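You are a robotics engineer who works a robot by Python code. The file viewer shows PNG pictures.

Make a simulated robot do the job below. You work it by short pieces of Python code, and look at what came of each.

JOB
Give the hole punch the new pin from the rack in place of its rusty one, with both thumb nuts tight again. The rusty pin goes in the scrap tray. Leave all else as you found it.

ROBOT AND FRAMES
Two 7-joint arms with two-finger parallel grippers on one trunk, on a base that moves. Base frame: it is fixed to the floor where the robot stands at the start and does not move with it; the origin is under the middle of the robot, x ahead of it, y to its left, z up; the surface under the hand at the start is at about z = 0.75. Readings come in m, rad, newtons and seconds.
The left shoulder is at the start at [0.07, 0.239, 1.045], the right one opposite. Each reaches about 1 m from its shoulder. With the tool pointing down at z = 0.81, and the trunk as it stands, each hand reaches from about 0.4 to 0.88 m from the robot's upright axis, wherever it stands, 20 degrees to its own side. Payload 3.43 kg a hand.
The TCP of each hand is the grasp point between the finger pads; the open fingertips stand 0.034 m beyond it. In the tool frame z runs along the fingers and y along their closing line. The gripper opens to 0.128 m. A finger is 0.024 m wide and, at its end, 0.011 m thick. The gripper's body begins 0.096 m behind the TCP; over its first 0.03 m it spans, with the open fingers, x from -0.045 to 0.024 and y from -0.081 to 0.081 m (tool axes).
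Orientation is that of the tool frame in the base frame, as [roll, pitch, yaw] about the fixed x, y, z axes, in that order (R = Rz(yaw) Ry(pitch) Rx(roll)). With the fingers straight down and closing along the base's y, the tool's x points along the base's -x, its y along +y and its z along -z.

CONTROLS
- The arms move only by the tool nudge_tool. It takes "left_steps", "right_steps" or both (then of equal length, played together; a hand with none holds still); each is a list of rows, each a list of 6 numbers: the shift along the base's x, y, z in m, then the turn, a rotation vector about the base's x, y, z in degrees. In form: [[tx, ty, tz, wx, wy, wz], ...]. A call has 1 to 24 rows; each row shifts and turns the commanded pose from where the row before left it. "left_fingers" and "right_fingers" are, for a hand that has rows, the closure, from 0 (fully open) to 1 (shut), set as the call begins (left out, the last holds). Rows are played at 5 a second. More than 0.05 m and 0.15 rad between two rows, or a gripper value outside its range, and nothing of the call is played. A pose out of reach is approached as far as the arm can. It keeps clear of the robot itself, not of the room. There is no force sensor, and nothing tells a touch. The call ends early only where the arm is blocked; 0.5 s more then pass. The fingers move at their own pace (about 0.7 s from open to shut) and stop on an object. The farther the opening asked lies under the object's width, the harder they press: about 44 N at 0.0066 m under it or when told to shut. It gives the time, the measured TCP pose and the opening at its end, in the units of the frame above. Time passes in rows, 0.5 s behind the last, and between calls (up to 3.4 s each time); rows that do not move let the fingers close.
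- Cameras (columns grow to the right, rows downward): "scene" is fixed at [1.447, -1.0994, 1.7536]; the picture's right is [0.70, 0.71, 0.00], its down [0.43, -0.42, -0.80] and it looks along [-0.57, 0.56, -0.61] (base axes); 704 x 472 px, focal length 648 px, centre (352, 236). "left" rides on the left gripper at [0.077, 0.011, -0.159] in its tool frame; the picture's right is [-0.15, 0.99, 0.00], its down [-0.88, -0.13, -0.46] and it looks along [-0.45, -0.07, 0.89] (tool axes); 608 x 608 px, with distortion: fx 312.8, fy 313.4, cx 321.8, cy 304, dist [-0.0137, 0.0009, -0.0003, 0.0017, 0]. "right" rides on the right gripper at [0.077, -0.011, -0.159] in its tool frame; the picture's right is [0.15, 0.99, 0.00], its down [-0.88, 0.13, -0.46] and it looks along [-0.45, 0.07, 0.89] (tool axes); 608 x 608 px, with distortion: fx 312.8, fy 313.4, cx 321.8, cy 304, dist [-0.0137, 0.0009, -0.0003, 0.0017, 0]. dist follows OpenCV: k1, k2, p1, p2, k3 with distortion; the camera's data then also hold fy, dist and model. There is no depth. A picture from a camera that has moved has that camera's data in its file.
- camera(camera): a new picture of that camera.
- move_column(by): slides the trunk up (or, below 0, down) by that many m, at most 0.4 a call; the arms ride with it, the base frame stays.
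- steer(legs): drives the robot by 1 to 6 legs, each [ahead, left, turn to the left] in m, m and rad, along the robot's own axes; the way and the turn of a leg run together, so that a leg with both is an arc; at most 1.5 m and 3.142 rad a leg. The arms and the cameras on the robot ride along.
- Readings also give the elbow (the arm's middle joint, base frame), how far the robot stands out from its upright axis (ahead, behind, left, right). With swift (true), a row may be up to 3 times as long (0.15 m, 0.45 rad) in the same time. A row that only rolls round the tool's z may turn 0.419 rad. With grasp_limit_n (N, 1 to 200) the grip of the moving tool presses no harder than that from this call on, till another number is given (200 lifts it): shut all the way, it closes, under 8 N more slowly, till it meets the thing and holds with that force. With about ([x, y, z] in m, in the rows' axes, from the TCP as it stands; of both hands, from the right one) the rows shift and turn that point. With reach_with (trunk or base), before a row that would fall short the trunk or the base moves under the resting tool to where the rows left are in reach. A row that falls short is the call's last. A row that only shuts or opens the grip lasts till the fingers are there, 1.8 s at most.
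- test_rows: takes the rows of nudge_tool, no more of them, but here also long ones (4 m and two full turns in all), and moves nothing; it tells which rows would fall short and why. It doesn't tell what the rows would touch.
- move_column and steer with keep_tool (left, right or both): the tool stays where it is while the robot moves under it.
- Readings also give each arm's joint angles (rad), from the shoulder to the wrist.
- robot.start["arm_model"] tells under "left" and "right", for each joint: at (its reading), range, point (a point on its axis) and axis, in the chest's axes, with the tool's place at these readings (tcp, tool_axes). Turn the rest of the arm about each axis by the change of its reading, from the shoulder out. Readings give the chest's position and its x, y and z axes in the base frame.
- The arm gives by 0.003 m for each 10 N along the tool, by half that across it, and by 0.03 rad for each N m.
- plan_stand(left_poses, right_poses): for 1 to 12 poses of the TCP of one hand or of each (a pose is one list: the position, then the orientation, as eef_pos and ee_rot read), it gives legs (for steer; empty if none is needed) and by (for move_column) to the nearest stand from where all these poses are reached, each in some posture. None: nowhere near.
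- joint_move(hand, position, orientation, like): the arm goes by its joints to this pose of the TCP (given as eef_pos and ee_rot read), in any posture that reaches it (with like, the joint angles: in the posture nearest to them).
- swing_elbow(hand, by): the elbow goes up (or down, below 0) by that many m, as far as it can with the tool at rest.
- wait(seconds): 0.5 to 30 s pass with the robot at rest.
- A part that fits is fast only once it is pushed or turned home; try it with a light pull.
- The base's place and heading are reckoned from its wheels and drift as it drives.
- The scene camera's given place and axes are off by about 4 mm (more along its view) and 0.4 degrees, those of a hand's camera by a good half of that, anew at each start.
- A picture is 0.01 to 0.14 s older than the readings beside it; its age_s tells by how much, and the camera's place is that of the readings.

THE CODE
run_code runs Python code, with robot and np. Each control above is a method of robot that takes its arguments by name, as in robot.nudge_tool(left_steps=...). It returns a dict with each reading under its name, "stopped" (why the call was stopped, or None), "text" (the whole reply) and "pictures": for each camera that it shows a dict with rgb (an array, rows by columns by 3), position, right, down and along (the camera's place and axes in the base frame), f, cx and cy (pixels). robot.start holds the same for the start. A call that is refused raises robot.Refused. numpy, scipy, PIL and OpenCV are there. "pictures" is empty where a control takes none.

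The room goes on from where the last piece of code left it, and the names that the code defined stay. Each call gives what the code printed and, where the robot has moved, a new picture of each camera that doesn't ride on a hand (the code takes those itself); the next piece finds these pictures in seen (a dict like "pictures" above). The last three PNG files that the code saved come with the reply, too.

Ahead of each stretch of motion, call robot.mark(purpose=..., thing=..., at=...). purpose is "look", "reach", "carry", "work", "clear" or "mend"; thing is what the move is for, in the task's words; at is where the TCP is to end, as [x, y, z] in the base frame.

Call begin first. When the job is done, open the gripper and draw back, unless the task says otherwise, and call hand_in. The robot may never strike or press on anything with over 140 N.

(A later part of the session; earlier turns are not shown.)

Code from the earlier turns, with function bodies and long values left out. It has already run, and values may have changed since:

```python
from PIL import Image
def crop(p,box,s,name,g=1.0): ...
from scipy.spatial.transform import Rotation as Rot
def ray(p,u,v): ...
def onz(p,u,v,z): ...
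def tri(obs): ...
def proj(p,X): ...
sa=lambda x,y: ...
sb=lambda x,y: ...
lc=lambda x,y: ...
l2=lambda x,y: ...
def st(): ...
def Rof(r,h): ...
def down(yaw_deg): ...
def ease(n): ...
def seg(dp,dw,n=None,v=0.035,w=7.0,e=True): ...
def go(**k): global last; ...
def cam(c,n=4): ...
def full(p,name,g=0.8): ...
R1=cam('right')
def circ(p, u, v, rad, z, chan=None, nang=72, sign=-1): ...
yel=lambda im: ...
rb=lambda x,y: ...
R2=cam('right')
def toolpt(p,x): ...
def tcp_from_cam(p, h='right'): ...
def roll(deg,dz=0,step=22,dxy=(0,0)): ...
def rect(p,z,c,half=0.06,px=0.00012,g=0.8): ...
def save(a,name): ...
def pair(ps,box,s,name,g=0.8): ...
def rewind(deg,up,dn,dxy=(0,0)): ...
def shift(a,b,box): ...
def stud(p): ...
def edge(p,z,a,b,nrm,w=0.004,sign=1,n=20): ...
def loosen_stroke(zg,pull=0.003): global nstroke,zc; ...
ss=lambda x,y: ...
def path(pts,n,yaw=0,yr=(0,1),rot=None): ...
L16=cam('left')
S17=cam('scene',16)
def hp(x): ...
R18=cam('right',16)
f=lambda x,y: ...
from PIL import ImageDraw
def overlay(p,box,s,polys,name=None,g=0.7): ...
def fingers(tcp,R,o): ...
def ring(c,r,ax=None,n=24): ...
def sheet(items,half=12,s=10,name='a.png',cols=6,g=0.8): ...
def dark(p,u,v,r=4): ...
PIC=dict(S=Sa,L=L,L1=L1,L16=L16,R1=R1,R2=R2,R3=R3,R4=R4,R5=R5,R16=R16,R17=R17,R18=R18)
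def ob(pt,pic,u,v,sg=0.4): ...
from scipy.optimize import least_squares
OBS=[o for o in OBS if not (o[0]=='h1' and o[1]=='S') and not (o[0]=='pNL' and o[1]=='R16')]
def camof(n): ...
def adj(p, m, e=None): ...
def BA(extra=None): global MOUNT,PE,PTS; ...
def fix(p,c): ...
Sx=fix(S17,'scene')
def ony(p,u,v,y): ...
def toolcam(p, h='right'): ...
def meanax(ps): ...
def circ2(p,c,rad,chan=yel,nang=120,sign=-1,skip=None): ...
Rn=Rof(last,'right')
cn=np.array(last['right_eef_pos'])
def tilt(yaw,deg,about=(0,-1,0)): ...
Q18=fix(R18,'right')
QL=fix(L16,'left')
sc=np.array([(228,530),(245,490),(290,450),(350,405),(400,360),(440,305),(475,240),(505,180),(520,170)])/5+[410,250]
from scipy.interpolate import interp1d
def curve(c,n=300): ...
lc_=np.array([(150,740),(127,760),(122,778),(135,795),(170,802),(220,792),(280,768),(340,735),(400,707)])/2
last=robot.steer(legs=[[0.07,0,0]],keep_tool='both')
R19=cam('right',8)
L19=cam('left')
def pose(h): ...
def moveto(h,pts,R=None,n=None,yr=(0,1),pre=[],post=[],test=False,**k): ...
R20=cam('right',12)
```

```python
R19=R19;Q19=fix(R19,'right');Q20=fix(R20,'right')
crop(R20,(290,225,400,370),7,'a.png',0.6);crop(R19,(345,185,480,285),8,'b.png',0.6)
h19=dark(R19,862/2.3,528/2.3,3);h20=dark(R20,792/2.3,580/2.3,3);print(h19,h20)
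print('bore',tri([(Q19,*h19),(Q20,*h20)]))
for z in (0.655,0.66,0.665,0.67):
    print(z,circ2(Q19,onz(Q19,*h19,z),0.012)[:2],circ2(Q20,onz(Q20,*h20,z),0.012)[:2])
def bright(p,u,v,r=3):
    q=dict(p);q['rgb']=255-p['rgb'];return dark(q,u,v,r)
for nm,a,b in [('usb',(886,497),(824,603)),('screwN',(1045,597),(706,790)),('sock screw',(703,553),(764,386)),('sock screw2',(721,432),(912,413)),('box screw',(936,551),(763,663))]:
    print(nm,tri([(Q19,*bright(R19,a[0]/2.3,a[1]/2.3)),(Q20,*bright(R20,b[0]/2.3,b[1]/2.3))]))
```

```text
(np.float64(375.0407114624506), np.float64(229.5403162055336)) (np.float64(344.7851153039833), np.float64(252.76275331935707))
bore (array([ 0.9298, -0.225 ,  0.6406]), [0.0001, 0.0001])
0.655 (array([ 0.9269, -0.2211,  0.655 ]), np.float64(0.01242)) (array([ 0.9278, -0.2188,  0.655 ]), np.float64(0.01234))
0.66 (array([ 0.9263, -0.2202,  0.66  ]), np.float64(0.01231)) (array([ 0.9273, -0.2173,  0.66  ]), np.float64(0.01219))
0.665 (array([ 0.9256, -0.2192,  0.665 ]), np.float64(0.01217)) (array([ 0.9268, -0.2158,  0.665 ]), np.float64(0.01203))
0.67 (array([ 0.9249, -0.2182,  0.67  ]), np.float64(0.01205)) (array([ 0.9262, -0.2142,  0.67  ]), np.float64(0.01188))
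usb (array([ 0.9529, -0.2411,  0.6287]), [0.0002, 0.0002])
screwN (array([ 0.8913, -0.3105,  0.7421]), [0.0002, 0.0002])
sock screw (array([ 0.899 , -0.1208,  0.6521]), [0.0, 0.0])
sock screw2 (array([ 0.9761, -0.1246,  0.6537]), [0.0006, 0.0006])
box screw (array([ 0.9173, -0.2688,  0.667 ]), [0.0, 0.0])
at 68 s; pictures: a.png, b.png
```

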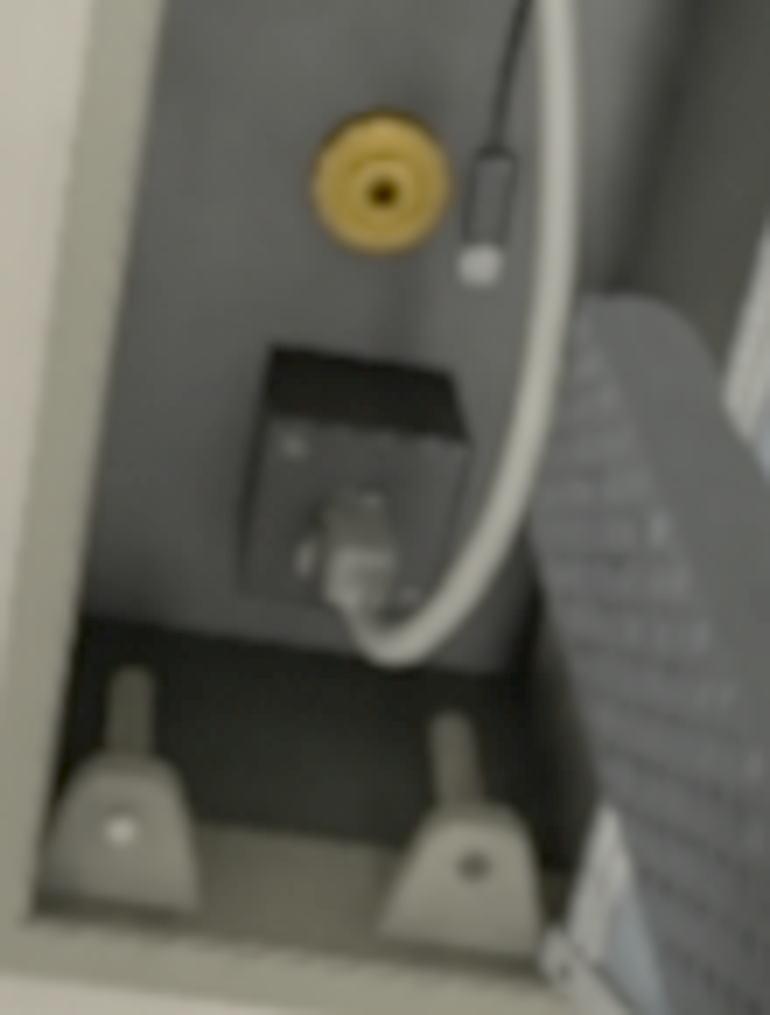

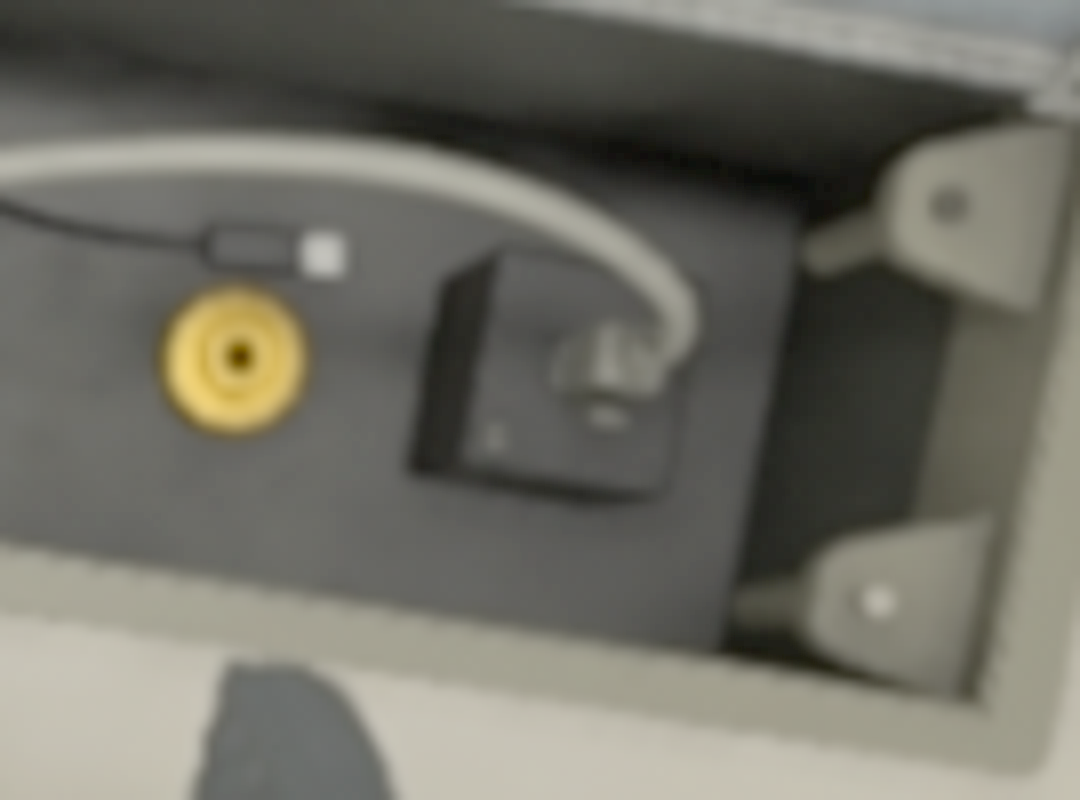

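```python
crop(R1,(545,100,608,215),9,'a.png',0.45)
crop(R2,(0,160,150,360),6,'b.png',0.45)
crop(S17,(415,250,555,370),10,'c.png',0.5)
```

```text
at 68 s; pictures: a.png, b.png, c.png
```

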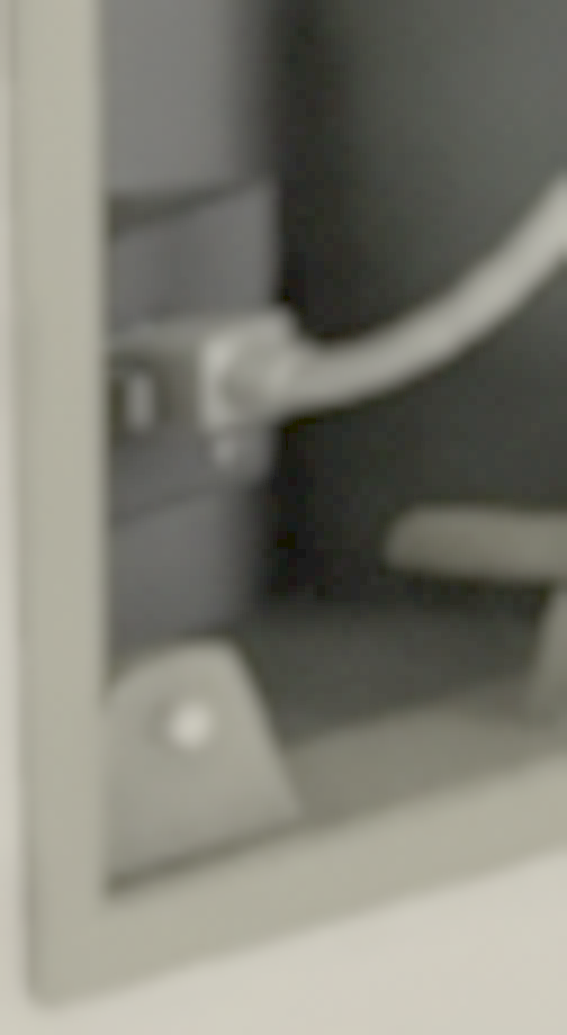

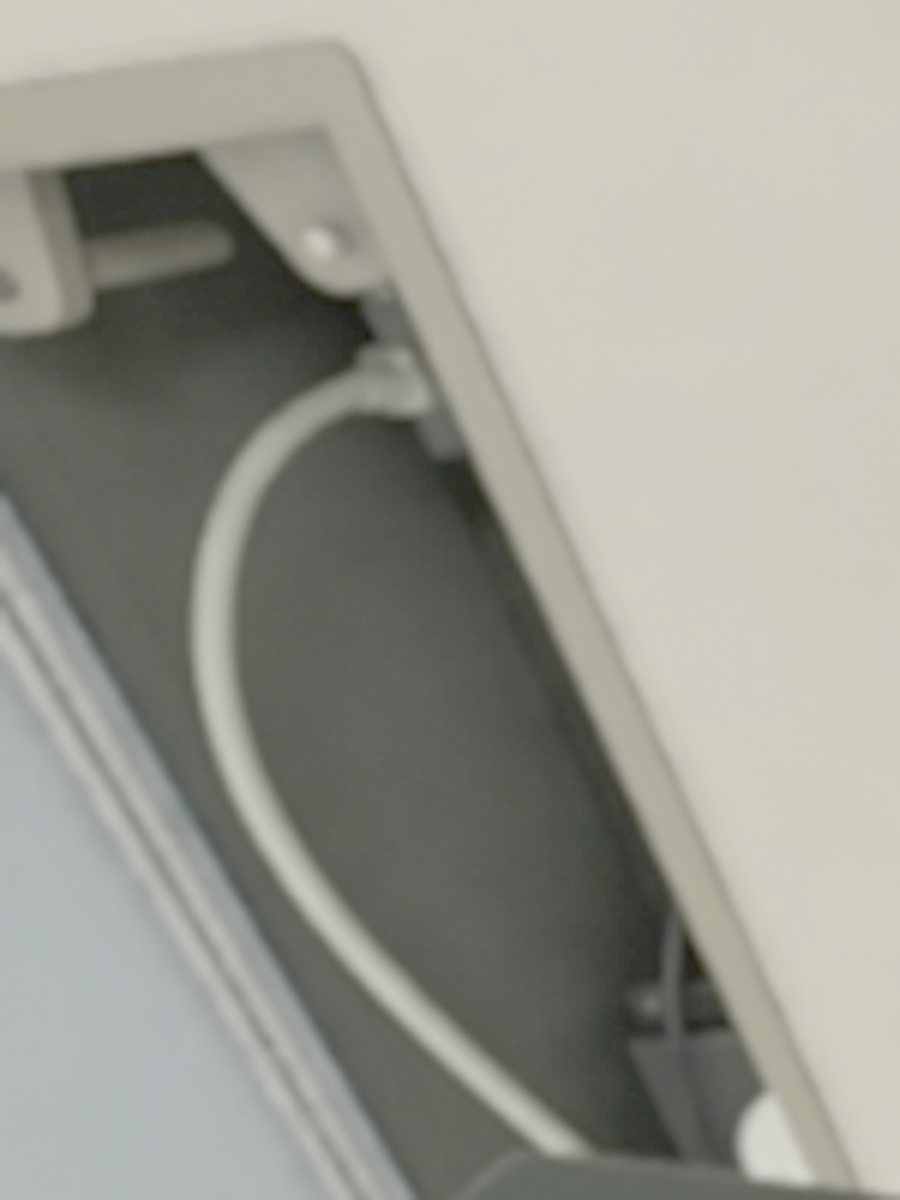

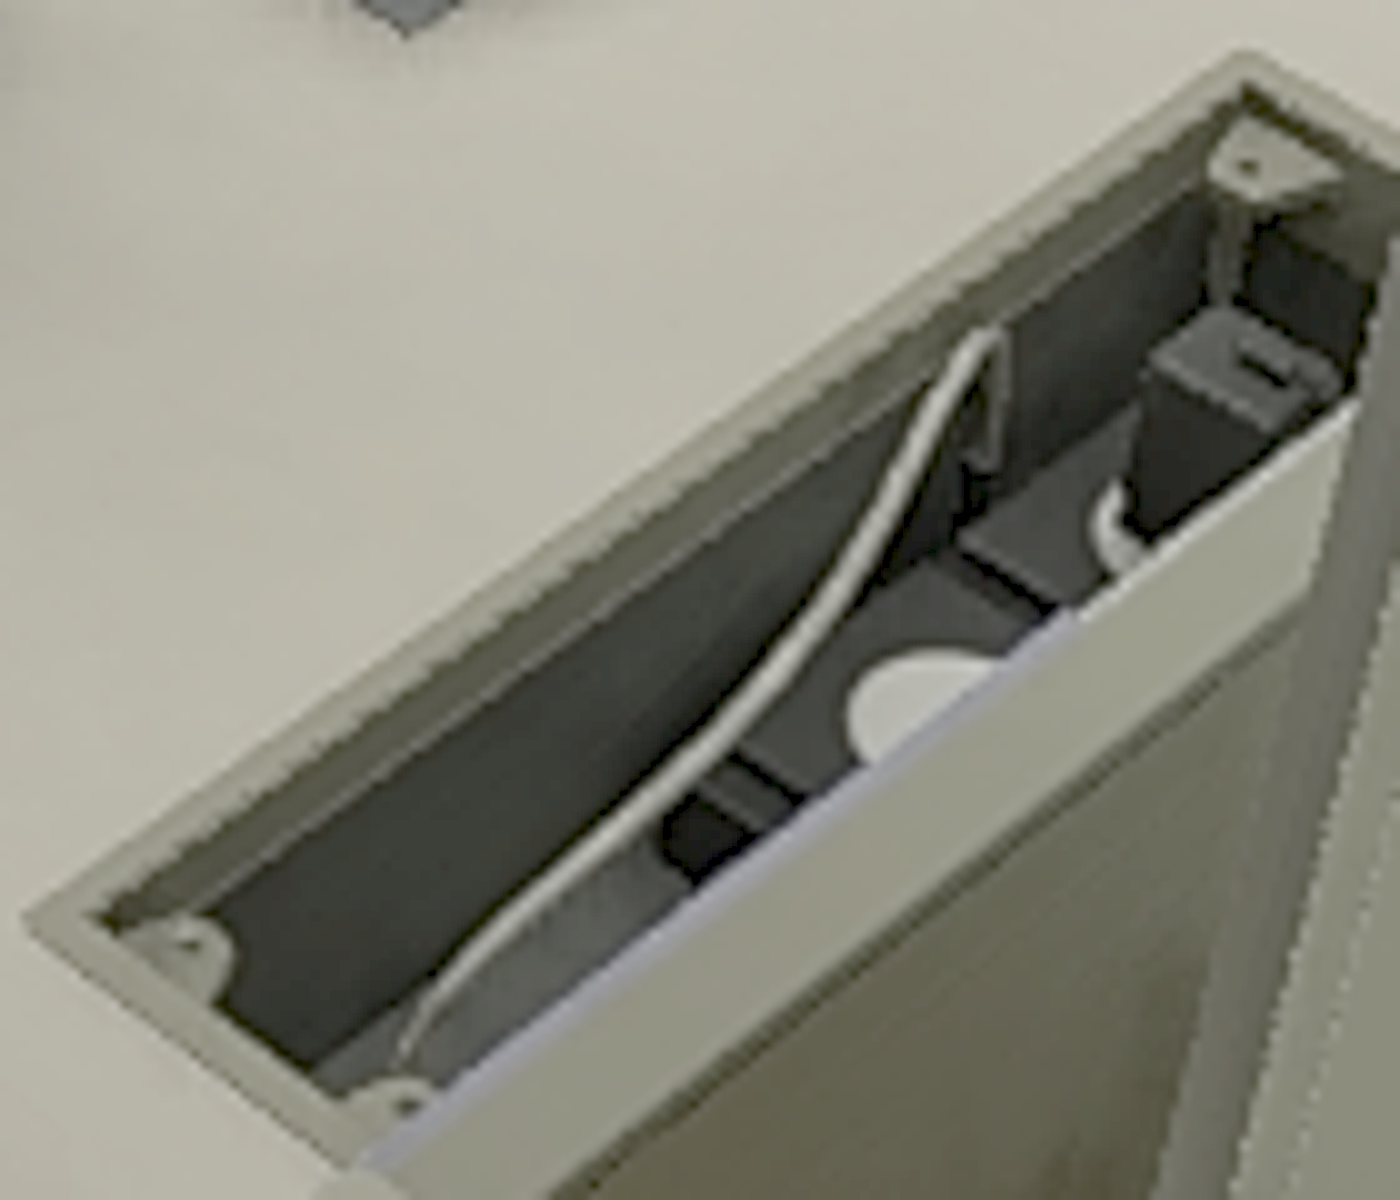

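```python
PIC.update(R19=R19,R20=R20,L19=L19);NEW={'R19','R20','L19'}
def addb(pt,pic,u,v,sg=0.3,r=3): ob(pt,pic,*bright(PIC[pic],u,v,r),sg)
def addd(pt,pic,u,v,sg=0.3,r=3): ob(pt,pic,*dark(PIC[pic],u,v,r),sg)
addd('h1','L19',141,238,0.25,6);addd('h2','L19',176.4,234,0.25,6)
ob('scN','R1',545+188/9,100+726/9);ob('scN','R2',323/6,160+244/6);addb('scN','R18',1045/2.3,597/2.3);addb('scN','R19',1045/2.3,597/2.3);addb('scN','R20',706/2.3,790/2.3);ob('scN','S',415+190/10,250+945/10,0.6)
ob('ss2','R2',650/6,160+1003/6,0.6);addb('ss2','R18',721/2.3,431/2.3);addb('ss2','R19',721/2.3,432/2.3);addb('ss2','R20',912/2.3,413/2.3)
addb('ss1','R18',703/2.3,553/2.3);addb('ss1','R19',703/2.3,553/2.3);addb('ss1','R20',764/2.3,386/2.3)
ob('boxFL','R1',545+275/9,100+182/9,0.7);ob('boxFL','R19',345+500/8,185+248/8,0.7);ob('boxFL','R20',290+470/7,225+438/7,0.7)
ob('boxNLb','R19',345+408/8,185+474/8,0.6);ob('boxNLb','R20',290+272/7,225+345/7,0.6)
ob('inR','R1',545+106/9,100+895/9,0.6);ob('inR','R2',328/6,160+125/6,0.6);ob('inR','R19',345+985/8,185+712/8,0.6);ob('inR','R20',290+28/7,225+916/7,0.6);ob('inR','S',415+95/10,250+922/10,0.6)
addd('bore','R18',862/2.3,526/2.3,0.2);ob('bore','R19',*h19,0.2);ob('bore','R20',*h20,0.2)
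addb('usb','R18',886/2.3,495/2.3);addb('usb','R19',886/2.3,497/2.3);addb('usb','R20',824/2.3,603/2.3)
for pic,a,b in [('R18',(622,474),(653,479)),('R19',(622,476),(653,481)),('R20',(869,272),(859,319))]:
    addd('so1',pic,a[0]/2.3,a[1]/2.3,0.25);addd('so2',pic,b[0]/2.3,b[1]/2.3,0.25)
ob('flFR','R1',545+272/9,100+592/9,1.5);ob('flFR','R19',345+805/8,185+208/8,1.2);ob('flFR','R20',290+505/7,225+675/7,1.5)
ob('rackNR','R20',338/2.3,102/2.3,0.6);ob('rackNR','R17',508/2.2,263/2.2,0.6);ob('rackNR','S',430+305/12,170+1003/12,0.6)
def shiftp(p,s):
    q=dict(p);R=Rot.from_rotvec([0,0,s[2]]);c=np.array([0.7,-0.1,0])
    q['position']=R.apply(np.array(p['position'])-c)+c+[s[0],s[1],0]
    for k in ('right','down','along'): q[k]=R.apply(p[k])
    return q
def BA():
    global MOUNT,PTS,PE,SH
    pts=sorted({o[0] for o in OBS});pics=sorted({o[1] for o in OBS if o[1][0]!='S'});cams=['scene','left','right']
    x0=np.r_[np.zeros(21+6*len(pics)),np.concatenate([tri([(PIC[o[1]],o[2],o[3]) for o in OBS if o[0]==k])[0] for k in pts])]
    def un(x):
        return {c:x[6*i:6*i+6] for i,c in enumerate(cams)},{c:x[21+6*i:27+6*i] for i,c in enumerate(pics)},{k:x[21+6*len(pics)+3*i:][:3] for i,k in enumerate(pts)},x[18:21]
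    names=sorted({o[1] for o in OBS});idx={n:[i for i,o in enumerate(OBS) if o[1]==n] for n in names}
    UV=np.array([o[2:4] for o in OBS]);SG=np.array([o[4] for o in OBS])[:,None]
    def res(x):
        M,E,X,s=un(x);r=np.zeros((len(OBS),2))
        for n in names:
            q=adj(PIC[n],M[camof(n)],E.get(n))
            if n not in NEW: q=shiftp(q,s)
            r[idx[n]]=proj(q,np.array([X[OBS[i][0]] for i in idx[n]]))
        r=(r-UV)/SG;r=np.sign(r)*np.sqrt(8*(np.sqrt(1+r*r/4)-1))
        rr=[r.ravel(),M['scene']/[.003,.003,.005,.005,.005,.005],M['left']/([.0015]*3+[.003]*3),M['right']/([.0015]*3+[.003]*3),s/[.004,.004,.004]]
        rr+=[E[n]/([.0005]*3+[.002]*3) for n in pics]
        return np.concatenate(rr)
    s=least_squares(res,x0,x_scale=0.001)
    MOUNT,PE,PTS,SH=un(s.x);cov=np.linalg.inv(s.jac.T@s.jac);sd=un(np.sqrt(np.diag(cov)))
    print('cost',s.cost,len(s.fun),'shift',SH)
    for c in cams: print(c,MOUNT[c],sd[0][c])
    for k in pts: print(k,PTS[k],sd[2][k])
    print([(o[0],o[1],s.fun[2*i:2*i+2].round(1)) for i,o in enumerate(OBS) if np.abs(s.fun[2*i:2*i+2]).max()>1.8])
BA()
def Q(n):
    q=adj(PIC[n],MOUNT[camof(n)],PE.get(n));return q if n in NEW else shiftp(q,SH)
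print('rim near',[onz(Q('R20'),290+x/7,225+y/7,0.751) for x,y in [(163,0),(115,330),(75,600)]])
print('hinge',[onz(Q('R19'),345+x/8,185+y/8,0.755) for x,y in [(520,0),(1030,92)]])
```

```text
cost 32.50956432130761 277 shift [-0.0017  0.0002 -0.0006]
scene [-0.0004  0.0001  0.0027 -0.0013  0.0026 -0.    ] [0.0026 0.0027 0.0039 0.0018 0.0017 0.0029]
left [ 0.0011  0.0007  0.0035 -0.0011  0.0024  0.0006] [0.0011 0.001  0.001  0.0025 0.0024 0.0022]
right [ 0.0009  0.0001 -0.003   0.0027 -0.0005 -0.005 ] [0.0004 0.0007 0.001  0.0018 0.0013 0.0018]
bore [ 0.9292 -0.2219  0.6499] [0.001  0.0012 0.0044]
boxFL [ 0.9505 -0.2614  0.6736] [0.0012 0.0011 0.0027]
boxNLb [ 0.9128 -0.2609  0.6344] [0.0013 0.0037 0.0108]
flFR [ 0.9718 -0.3291  0.6399] [0.0023 0.0024 0.0051]
h1 [ 0.7147 -0.0173  0.7801] [0.0008 0.0008 0.0015]
h2 [0.7166 0.0227 0.78  ] [0.0008 0.0009 0.0015]
inR [ 0.8768 -0.3239  0.7496] [0.0008 0.0009 0.0016]
nL [ 0.641  -0.154   0.8424] [0.0007 0.0009 0.0013]
nR [ 0.6373 -0.2342  0.8432] [0.0008 0.0009 0.0013]
pFL [ 0.6548 -0.1389  0.8268] [0.0009 0.0009 0.0025]
pNL [ 0.595  -0.1354  0.827 ] [0.0008 0.001  0.0014]
pinH [0.7612 0.1796 0.7994] [0.0011 0.0012 0.0017]
rackNR [ 0.7419 -0.0429  0.7512] [0.0009 0.0008 0.0021]
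scN [ 0.8912 -0.3078  0.7444] [0.0007 0.0008 0.0016]
so1 [ 0.9395 -0.0663  0.6746] [0.0015 0.0011 0.0083]
so2 [ 0.9384 -0.0854  0.6761] [0.0014 0.0008 0.0073]
ss1 [ 0.8988 -0.12    0.6656] [0.0008 0.0007 0.0065]
ss2 [ 0.9739 -0.1238  0.6659] [0.001  0.0007 0.0026]
usb [ 0.9519 -0.2379  0.6376] [0.0013 0.0017 0.0057]
wL [0.8876 0.1    0.7508] [0.0011 0.0012 0.0021]
wR [ 0.8671 -0.3347  0.7495] [0.001  0.0009 0.0017]
[]
rim near [array([ 0.8841, -0.1665,  0.751 ]), array([ 0.882 , -0.2154,  0.751 ]), array([ 0.8799, -0.2611,  0.751 ])]
hinge [array([ 0.9704, -0.2354,  0.755 ]), array([ 0.9669, -0.3132,  0.755 ])]
at 68 s; pictures: none, as the robot has not moved
```

```python
Rw=Rot.from_rotvec([0,0,np.radians(-2.7)])*tilt(180,9)
Cw=np.array([0.9292,-0.2219,0.640])
Tw=Cw-Rw.apply([-0.0025,0,0.0317]);zt=Rw.apply([0,0,1]);print(Tw,zt)
Ta=Tw-0.19*zt+[0.008,0,0]
robot.mark(purpose='mend',thing='dropped thumb nut',at=list(Tw))
moveto('right',[Ta,Tw-0.11*zt,Tw-0.004*zt],Rw,yr=(0,0.5),n=24,test=True)
moveto('right',Ta,Rw,right_fingers=0.70)
R21=cam('right',12);Q21=fix(R21,'right')
overlay(Q21,(250,200,400,330),8,[(ring(Cw+[0,0,0.005],0.012),'red')],'a.png',0.6)
```

```text
[ 0.9218 -0.2216  0.6709] [ 0.1563 -0.0074 -0.9877]
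every row is in reach
t 70.6 stopped None
right [ 0.8986 -0.2212  0.8565] [3.138 0.149 3.097] 0.0385 [ 1.655  0.354 -1.632  0.867 -1.569  1.464 -2.581]
at 71 s; pictures: scene, a.png
```

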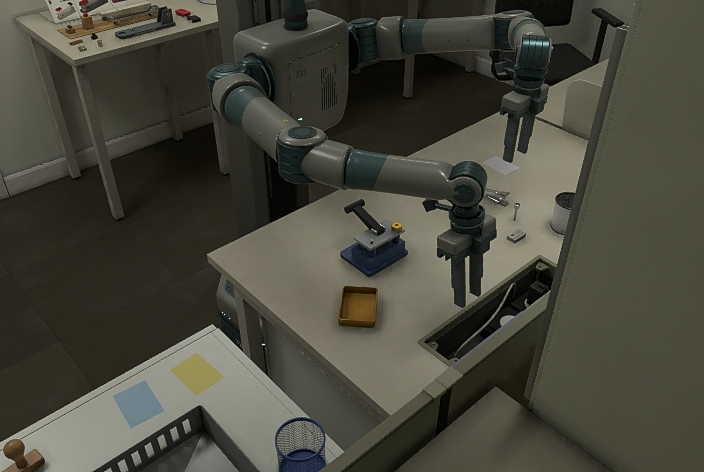

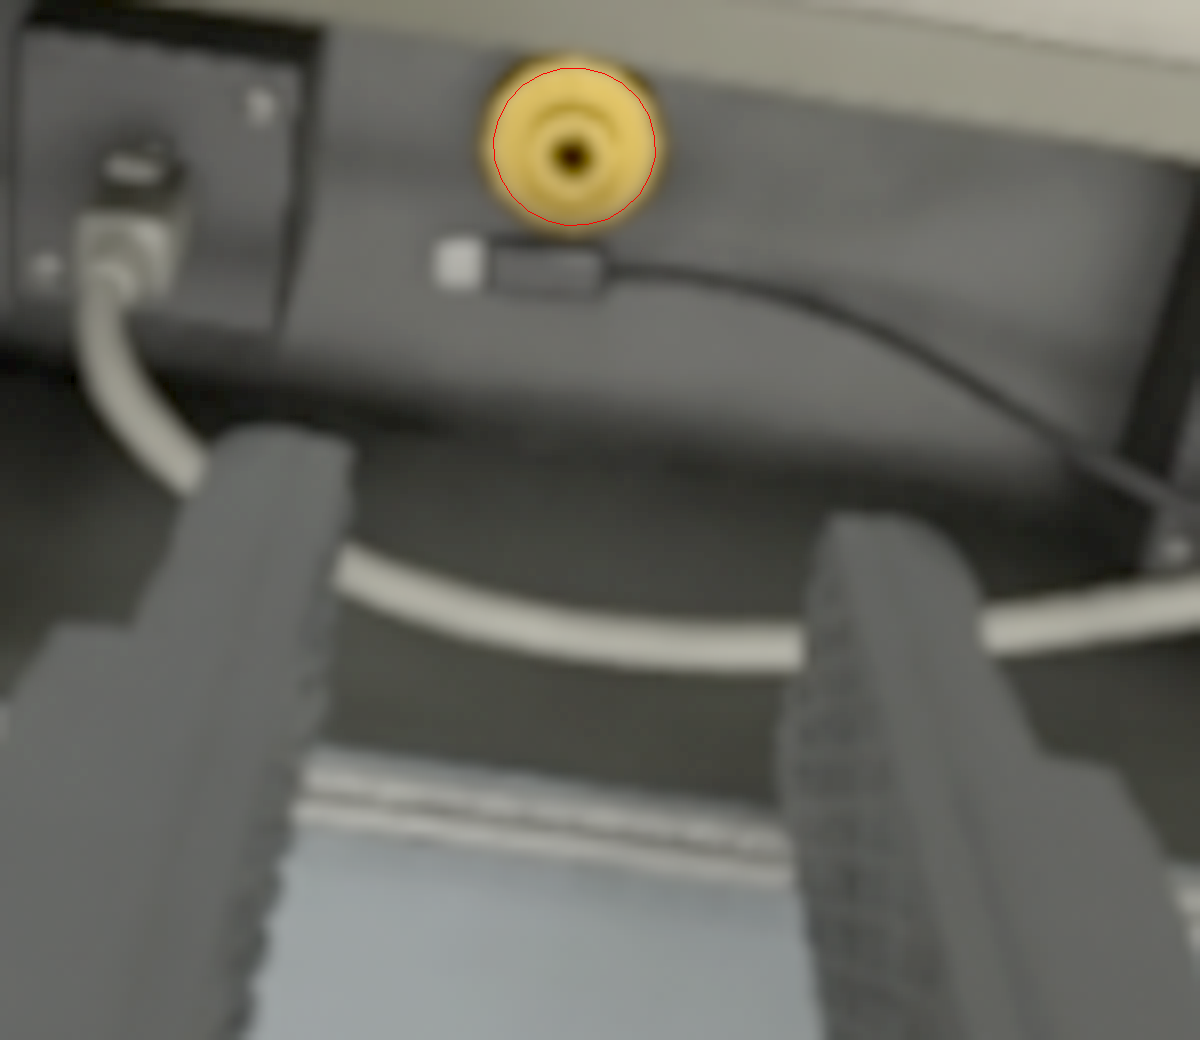

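```python
def overlay(p,box,s,polys,name=None,g=0.7):
    im=Image.fromarray(p['rgb']).crop(box);im=im.resize((int(im.width*s),int(im.height*s)),Image.BICUBIC)
    im=Image.fromarray(((np.asarray(im)/255.)**g*255).astype(np.uint8));d=ImageDraw.Draw(im)
    for poly,col in polys:
        uv=(proj(p,np.array(poly))-np.array(box[:2]))*s
        if len(uv)==1: d.ellipse([uv[0,0]-3,uv[0,1]-3,uv[0,0]+3,uv[0,1]+3],outline=col)
        else: d.line([tuple(q) for q in uv],fill=col,width=1)
    if name: im.save(name)
    return np.asarray(im)
PIC['R21']=R21;NEW.add('R21')
addd('bore','R21',250+572/8,200+155/8,0.2);addb('usb','R21',250+458/8,200+263/8,0.3,4);addb('ss2','R21',250+1176/8,200+549/8,0.3,2)
ob('boxFL','R21',250+277/8,200+335/8,1.0)
addb('bs','R21',250+260/8,200+105/8,0.3,2);addb('bs','R19',936/2.3,551/2.3,0.4,2);addb('bs','R20',763/2.3,663/2.3,0.3,2)
BA()
full(R21,'a.png',0.6);print(last['right_elbow'])
```

```text
cost 33.21225476570206 297 shift [-0.0016  0.0003 -0.0007]
scene [-0.0004  0.0001  0.0029 -0.0013  0.0026 -0.0003] [0.0026 0.0027 0.0038 0.0018 0.0017 0.0028]
left [ 0.0011  0.0008  0.0034 -0.0011  0.0024  0.0006] [0.0011 0.001  0.001  0.0025 0.0024 0.0022]
right [ 0.0009  0.0001 -0.0031  0.0027 -0.0006 -0.0053] [0.0004 0.0007 0.001  0.0017 0.0013 0.0018]
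bore [ 0.9293 -0.2218  0.6494] [0.0008 0.0006 0.0025]
boxFL [ 0.9506 -0.2613  0.6737] [0.0011 0.0009 0.0026]
boxNLb [ 0.9128 -0.2607  0.6347] [0.0013 0.0036 0.0106]
bs [ 0.9169 -0.2645  0.676 ] [0.0008 0.0008 0.0025]
flFR [ 0.9718 -0.3289  0.6401] [0.0023 0.0023 0.0051]
h1 [ 0.7148 -0.0172  0.7802] [0.0007 0.0008 0.0015]
h2 [0.7166 0.0228 0.7801] [0.0008 0.0008 0.0015]
inR [ 0.8769 -0.3237  0.7497] [0.0007 0.0008 0.0015]
nL [ 0.641  -0.1538  0.8424] [0.0007 0.0008 0.0013]
nR [ 0.6374 -0.2341  0.8432] [0.0007 0.0008 0.0013]
pFL [ 0.6549 -0.1388  0.8269] [0.0008 0.0008 0.0025]
pNL [ 0.5951 -0.1353  0.827 ] [0.0008 0.0009 0.0014]
pinH [0.7612 0.1797 0.7996] [0.001  0.0012 0.0017]
rackNR [ 0.7419 -0.0428  0.7514] [0.0008 0.0008 0.002 ]
scN [ 0.8913 -0.3077  0.7445] [0.0007 0.0007 0.0015]
so1 [ 0.9395 -0.0662  0.6751] [0.0014 0.0011 0.0076]
so2 [ 0.9384 -0.0853  0.6765] [0.0012 0.0008 0.0067]
ss1 [ 0.8988 -0.1198  0.666 ] [0.0007 0.0006 0.0061]
ss2 [ 0.9739 -0.1237  0.6665] [0.0009 0.0006 0.0022]
usb [ 0.9518 -0.2374  0.639 ] [0.0009 0.0007 0.0028]
wL [0.8876 0.1002 0.7509] [0.0011 0.0012 0.002 ]
wR [ 0.8672 -0.3345  0.7497] [0.0009 0.0008 0.0017]
[]
[0.55, -0.3595, 1.0838]
at 71 s; pictures: a.png
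```

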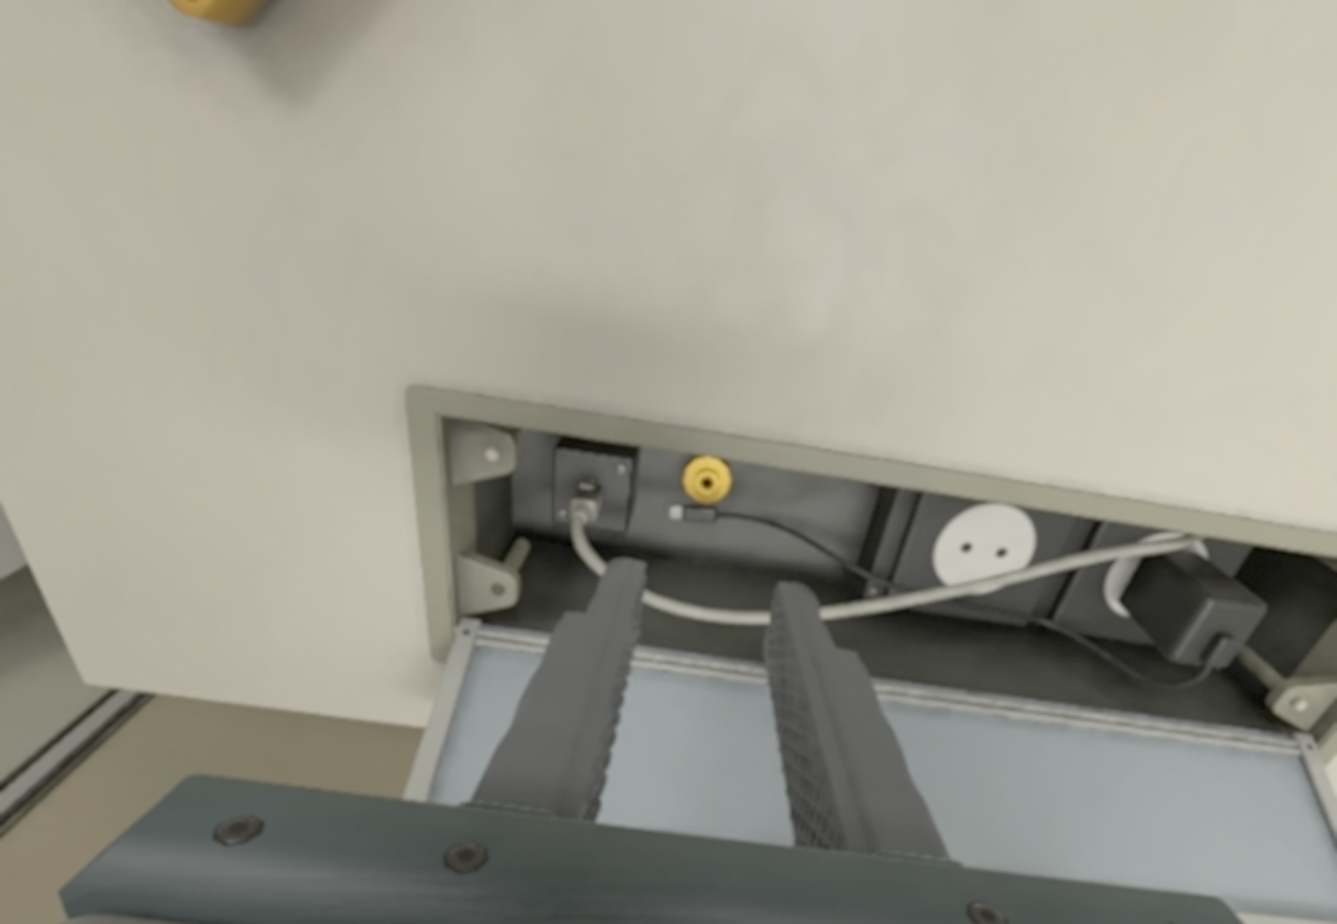

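```python
Cw=np.array([0.9293,-0.2218,0.6395]);Tw=Cw-Rw.apply([-0.0025,0,0.0317])
moveto('right',[Tw-0.12*zt,Tw-0.012*zt],Rw,n=11,right_fingers=0.725,post=[[0]*6])
print('aim',Tw-0.012*zt,pose('right')[0],last['right_elbow'])
R22=cam('right',8);S22=cam('scene',8)
full(R22,'a.png',0.5);crop(S22,(330,200,560,380),6,'b.png',0.6)
```

```text
t 74.1 stopped None
right [ 0.9203 -0.2233  0.6819] [3.138 0.159 3.096] 0.0351 [ 1.415  0.232 -1.653  0.585 -1.625  1.229 -2.721]
aim [ 0.92   -0.2214  0.6823] [ 0.9206 -0.223   0.6813] [0.5551, -0.3053, 0.9847]
at 74 s; pictures: scene, a.png, b.png
```

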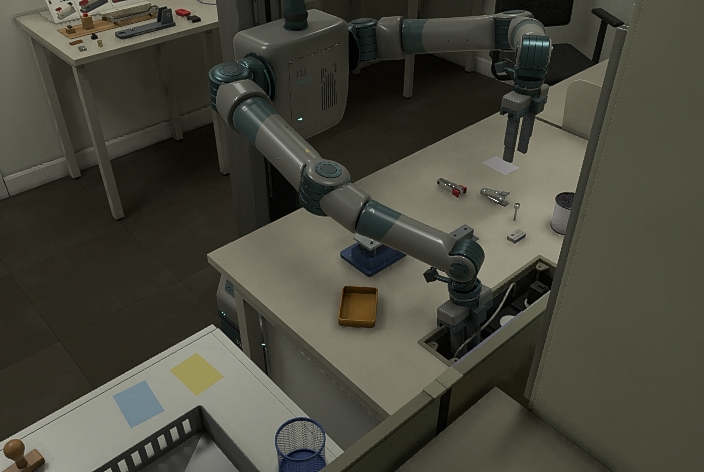

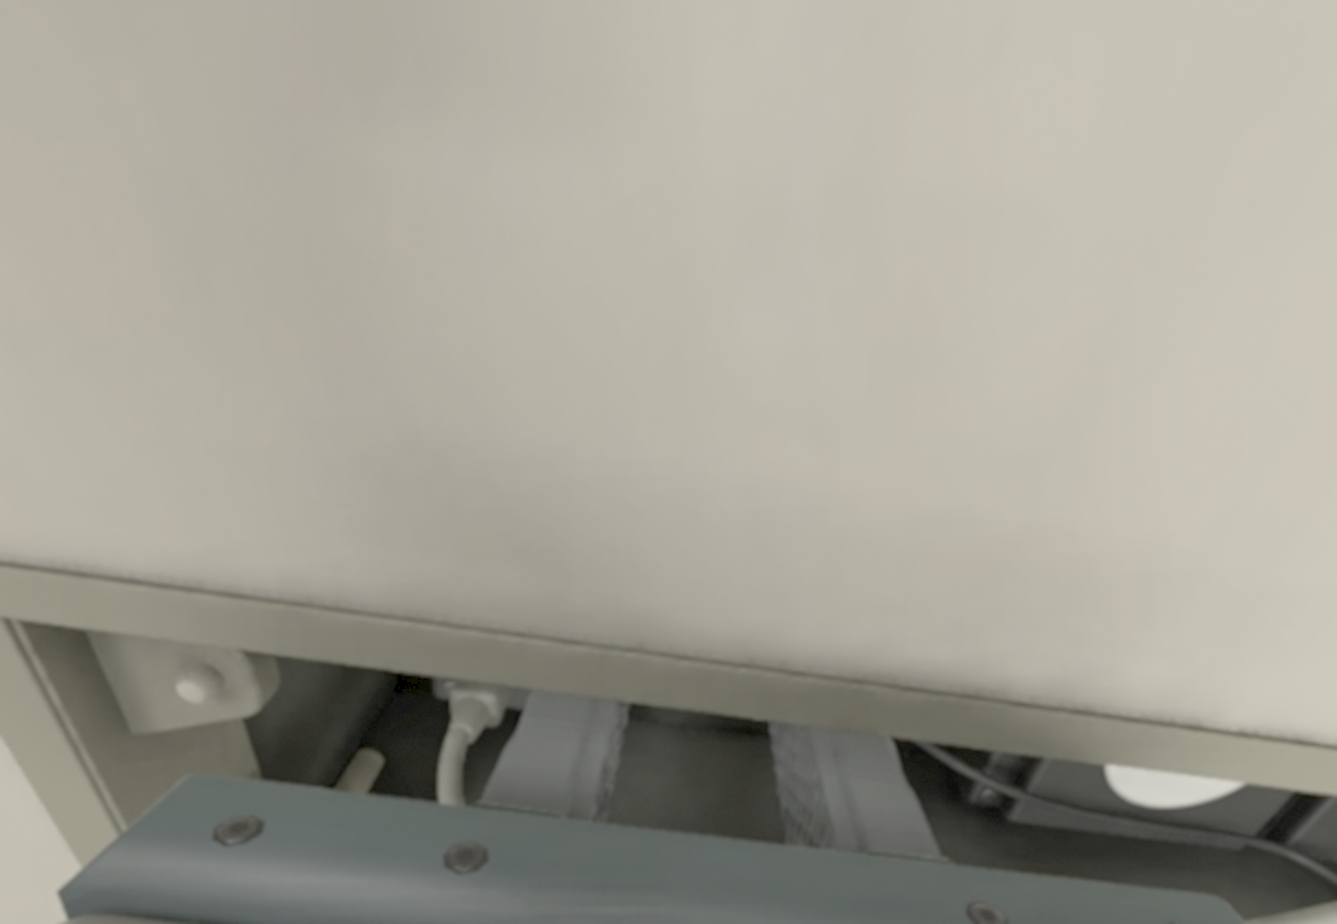

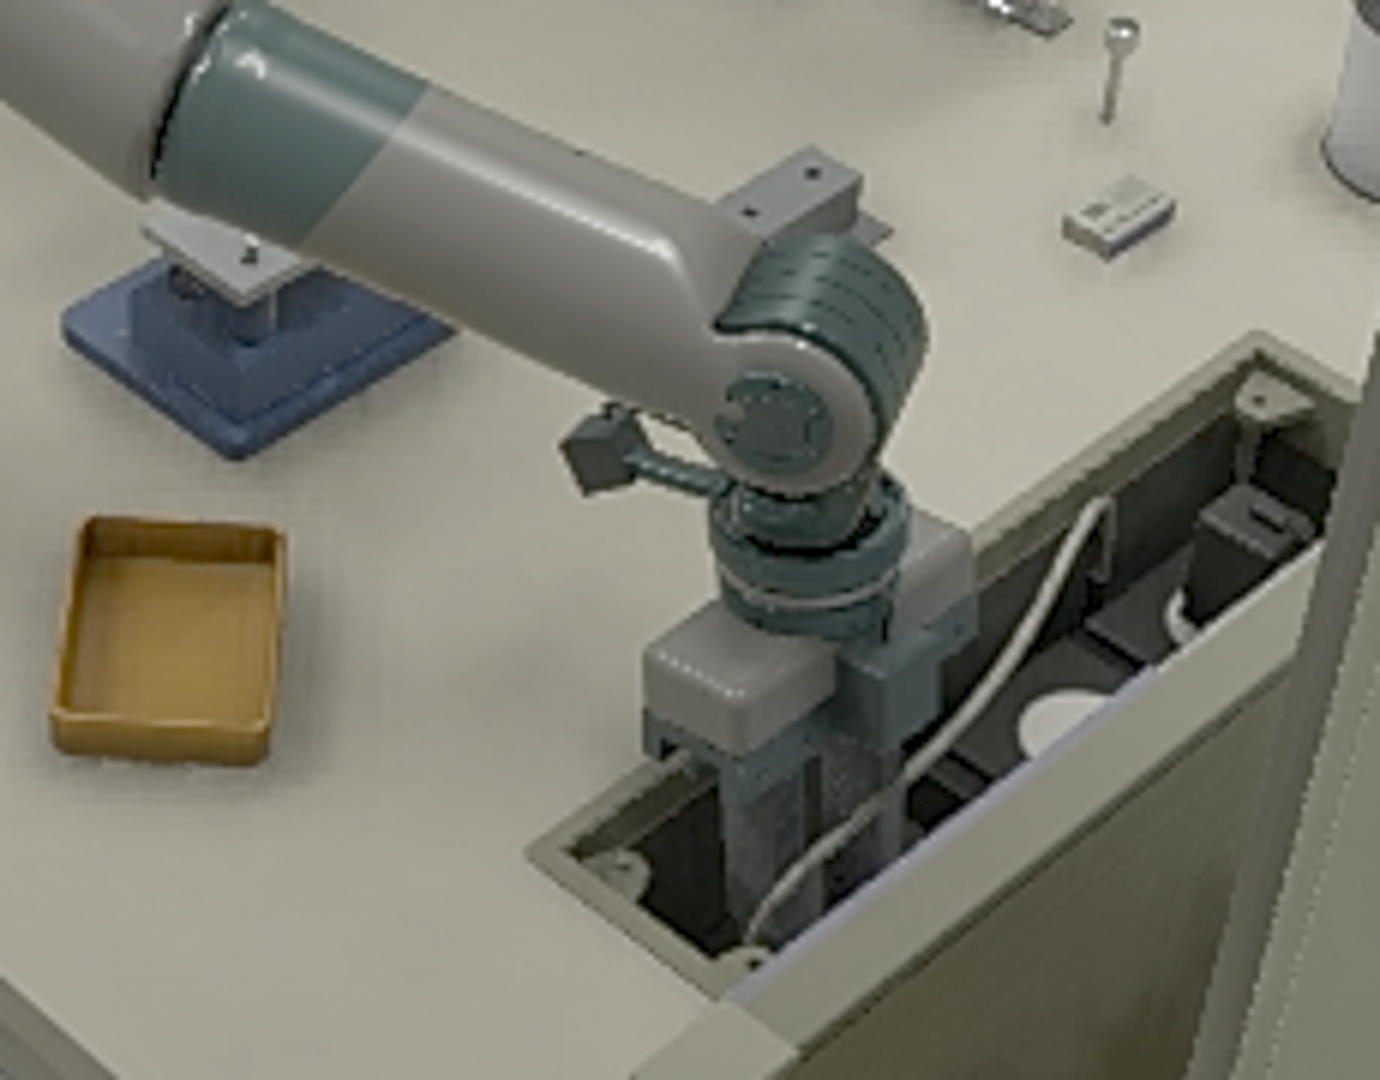

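```python
c=pose('right')[0];aim=Tw+[0,0,-0.001]
go(right_steps=seg(aim-c,[0,0,0],4)+[[0]*6,[0]*6])
print('aim',aim,'now',pose('right')[0])
S23=cam('scene',8);crop(S23,(410,250,520,370),9,'b.png',0.6)
```

```text
t 75.4 stopped None
right [ 0.9227 -0.22    0.6697] [3.138 0.159 3.096] 0.0353 [ 1.398  0.199 -1.649  0.518 -1.621  1.215 -2.754]
aim [ 0.9219 -0.2215  0.6694] now [ 0.9222 -0.2199  0.6704]
at 75 s; pictures: scene, b.png
```

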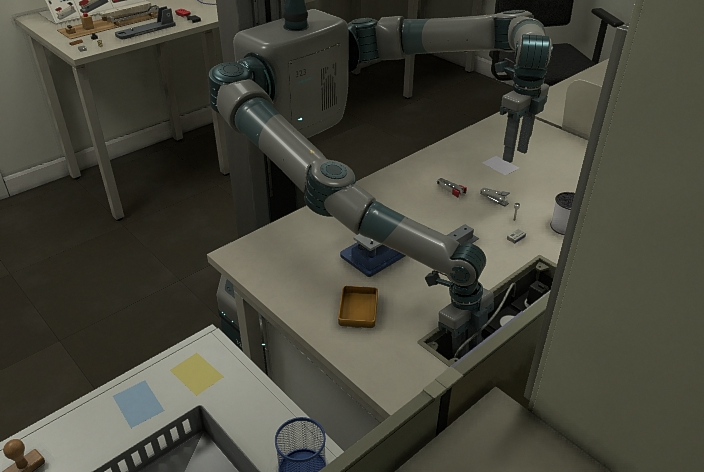

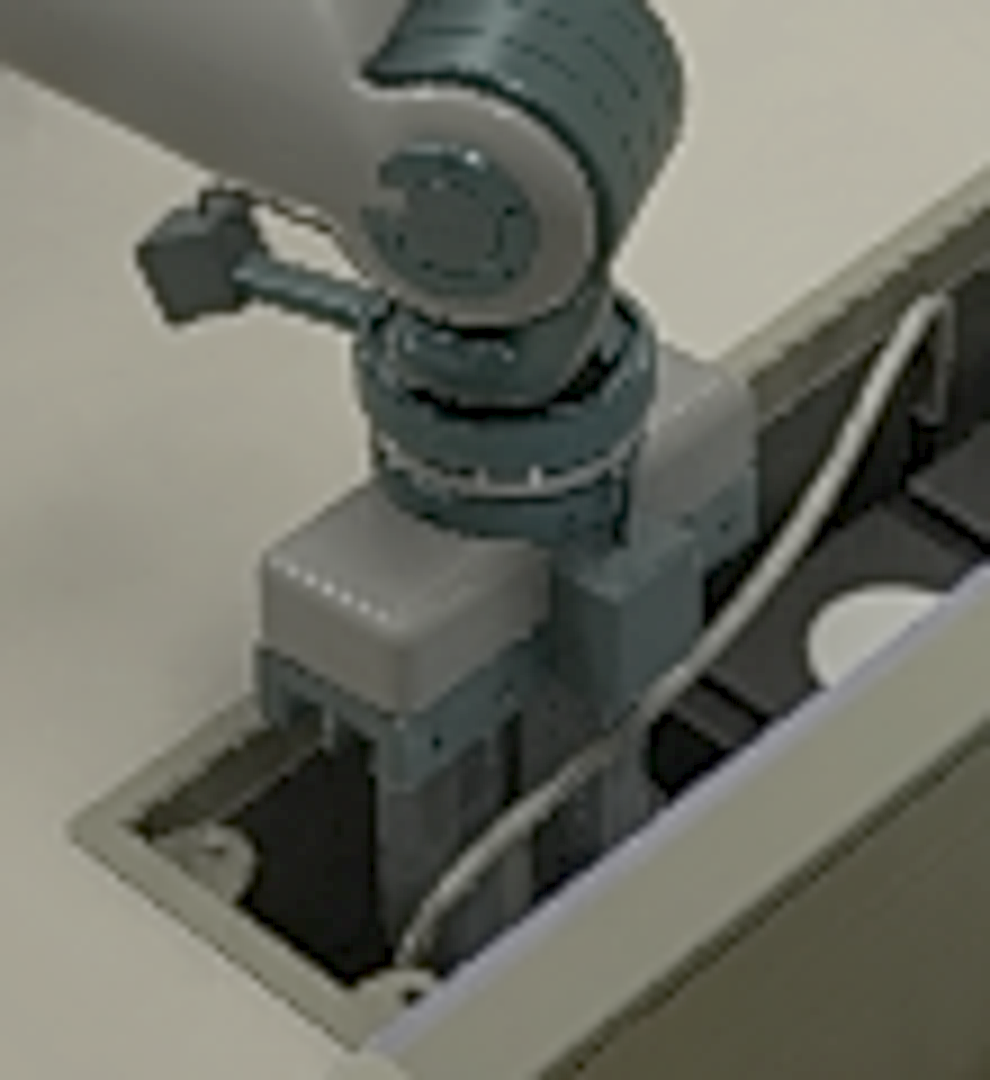

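```python
go(right_steps=[[0,-0.001,-0.0025,0,0,0],[0]*6,[0]*6])
print('now',pose('right')[0])
```

```text
t 76.1 stopped None
right [ 0.9235 -0.2208  0.6695] [3.138 0.159 3.096] 0.0352 [ 1.396  0.197 -1.648  0.51  -1.62   1.215 -2.759]
now [ 0.9228 -0.2205  0.6703]
at 76 s; pictures: scene
```

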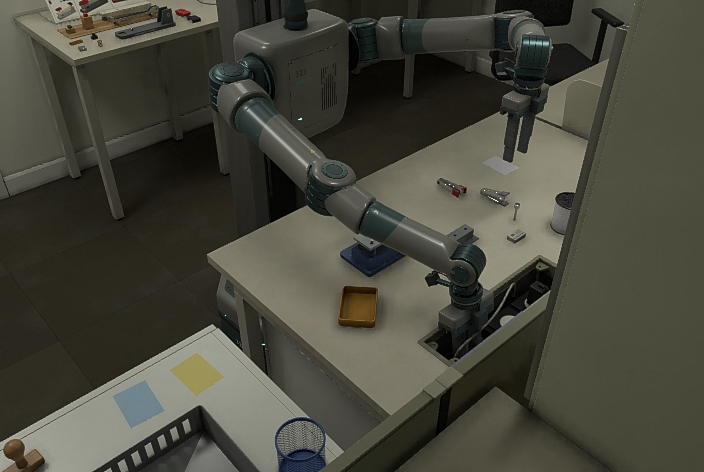

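```python
go(right_steps=[[-0.0005,0,0.0033,0,0,0]])
go(right_steps=[[0]*6],right_fingers=1.0,grasp_limit_n=42)
if 0.019<last['right_opening']<0.028:
    c=pose('right')[0]
    go(right_steps=seg(-0.10*zt,[0,0,0],8))
    R24=cam('right',8);crop(R24,(270,230,375,335),9,'a.png',0.6)
```

```text
t 76.9 stopped None
right [ 0.9214 -0.2221  0.6705] [3.138 0.159 3.096] 0.0356 [ 1.4    0.208 -1.649  0.531 -1.623  1.215 -2.749]
t 77.5 stopped None
right [ 0.921  -0.2217  0.6709] [3.14  0.158 3.096] 0.0242 [ 1.4    0.208 -1.651  0.534 -1.623  1.216 -2.747]
t 79.6 stopped None
right [ 0.9034 -0.2193  0.7696] [3.138 0.159 3.096] 0.0242 [ 1.539  0.339 -1.649  0.84  -1.621  1.344 -2.581]
at 80 s; pictures: scene, a.png
```

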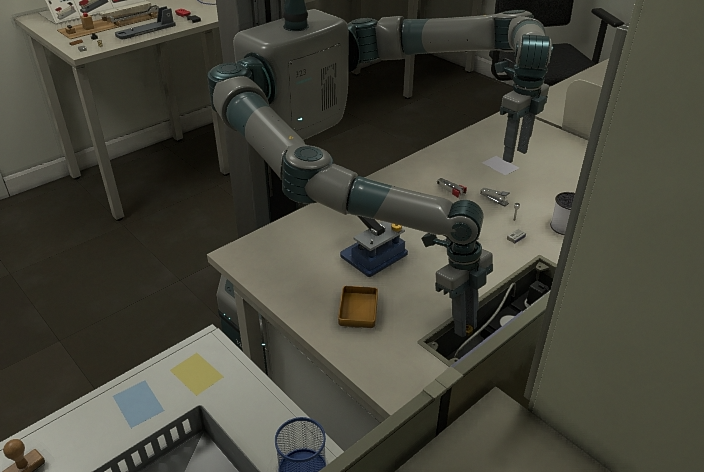

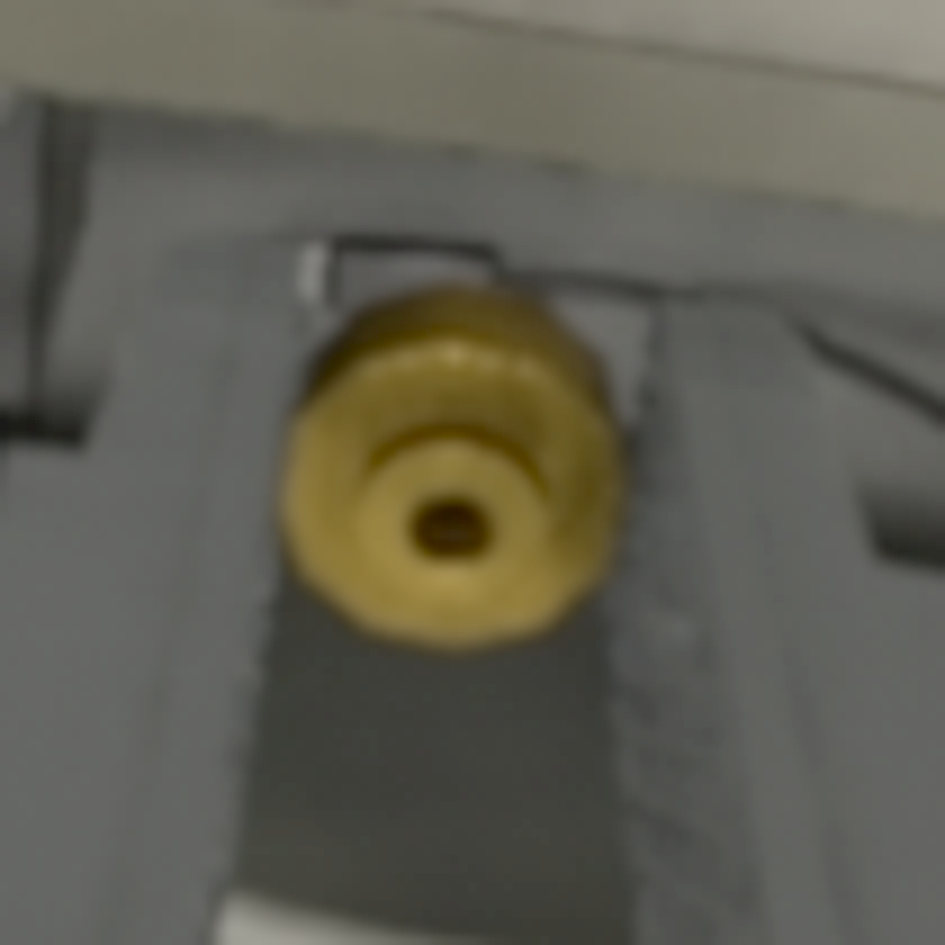

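```python
PIC['R22']=R22;NEW.add('R22');ob('scN','R22',193/2.2,688/2.2,1.2)
T24=toolcam(R24)
ax=Rw.inv().apply([0,0,1]);print('axis',ax)
def axrot(a): return Rot.align_vectors([a],[[0,0,1]])[0]
def nutmodel(C,a,col='red'):
    # C: centre of the disc; a: unit axis toward the collar
    a=np.array(a);A=axrot(a)
    return [(ring(C+0.005*a,0.0122,A),col),(ring(C-0.005*a,0.0122,A),'cyan'),(ring(C+0.010*a,0.007,A),col),([C+0.010*a],col)]
# floor contact gives the depth along the axis; the bore's ray gives the rest
o,d=ray(T24,270+451/9,230+529/9);C0=np.array([-0.0025,0,0.0317])
s=((C0+0.010*ax-o)@ax)/(d@ax);Cn=o+s*d-0.010*ax;print(Cn)
overlay(T24,(270,230,375,335),9,nutmodel(Cn,ax),'a.png',0.6)
def side(phi,t): return Rot.from_rotvec([0,0,np.radians(phi)])*tilt(0,t)
Rs=side(20,74);Ns=np.array([0.60,0.02,0.7495+0.0128]);Ts=Ns-Rs.apply(Cn);print(Ts,Rs.apply(ax))
for nm,q in [('finger',(-0.012,0,0.034)),('body',(-0.045,0,-0.096)),('bodyR',(-0.024,0.081,-0.096)),('wrist',(0,0,-0.24))]: print(nm,Ts+Rs.apply(q))
c,R0=pose('right')
r1=(down(100)*R0.inv()).as_rotvec(degrees=True);r2=(side(20,15)*down(100).inv()).as_rotvec(degrees=True);r3=(Rs*side(20,15).inv()).as_rotvec(degrees=True)
print(robot.test_rows(right_steps=[[-0.006,0,0.05,0,0,0],list(np.r_[np.array([0.76,-0.10,0.83])-c-[-0.006,0,0.05],r1]),list(np.r_[-0.16,0.11,0,r2]),list(np.r_[Ts-[0.60,0.01,0.83],r3])])['text'])
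```

```text
axis [-0.1564  0.     -0.9877]
[-0.0017  0.0005  0.0316]
[0.5717 0.0103 0.7727] [-0.9327 -0.3395  0.1219]
finger [0.5994 0.0203 0.7518]
body [ 0.4734 -0.0255  0.7559]
bodyR [ 0.5065 -0.0997  0.7761]
wrist [ 0.355  -0.0686  0.8388]
right hand would fall short: row 4 (row 4: joint 3, 5 at its end (1 is at the shoulder); short by 0.017 m and 0.244 rad; another posture of the arm reaches the last pose; with reach_with the robot looks for a place from which the rows are in reach)
at 80 s; pictures: scene, a.png
```

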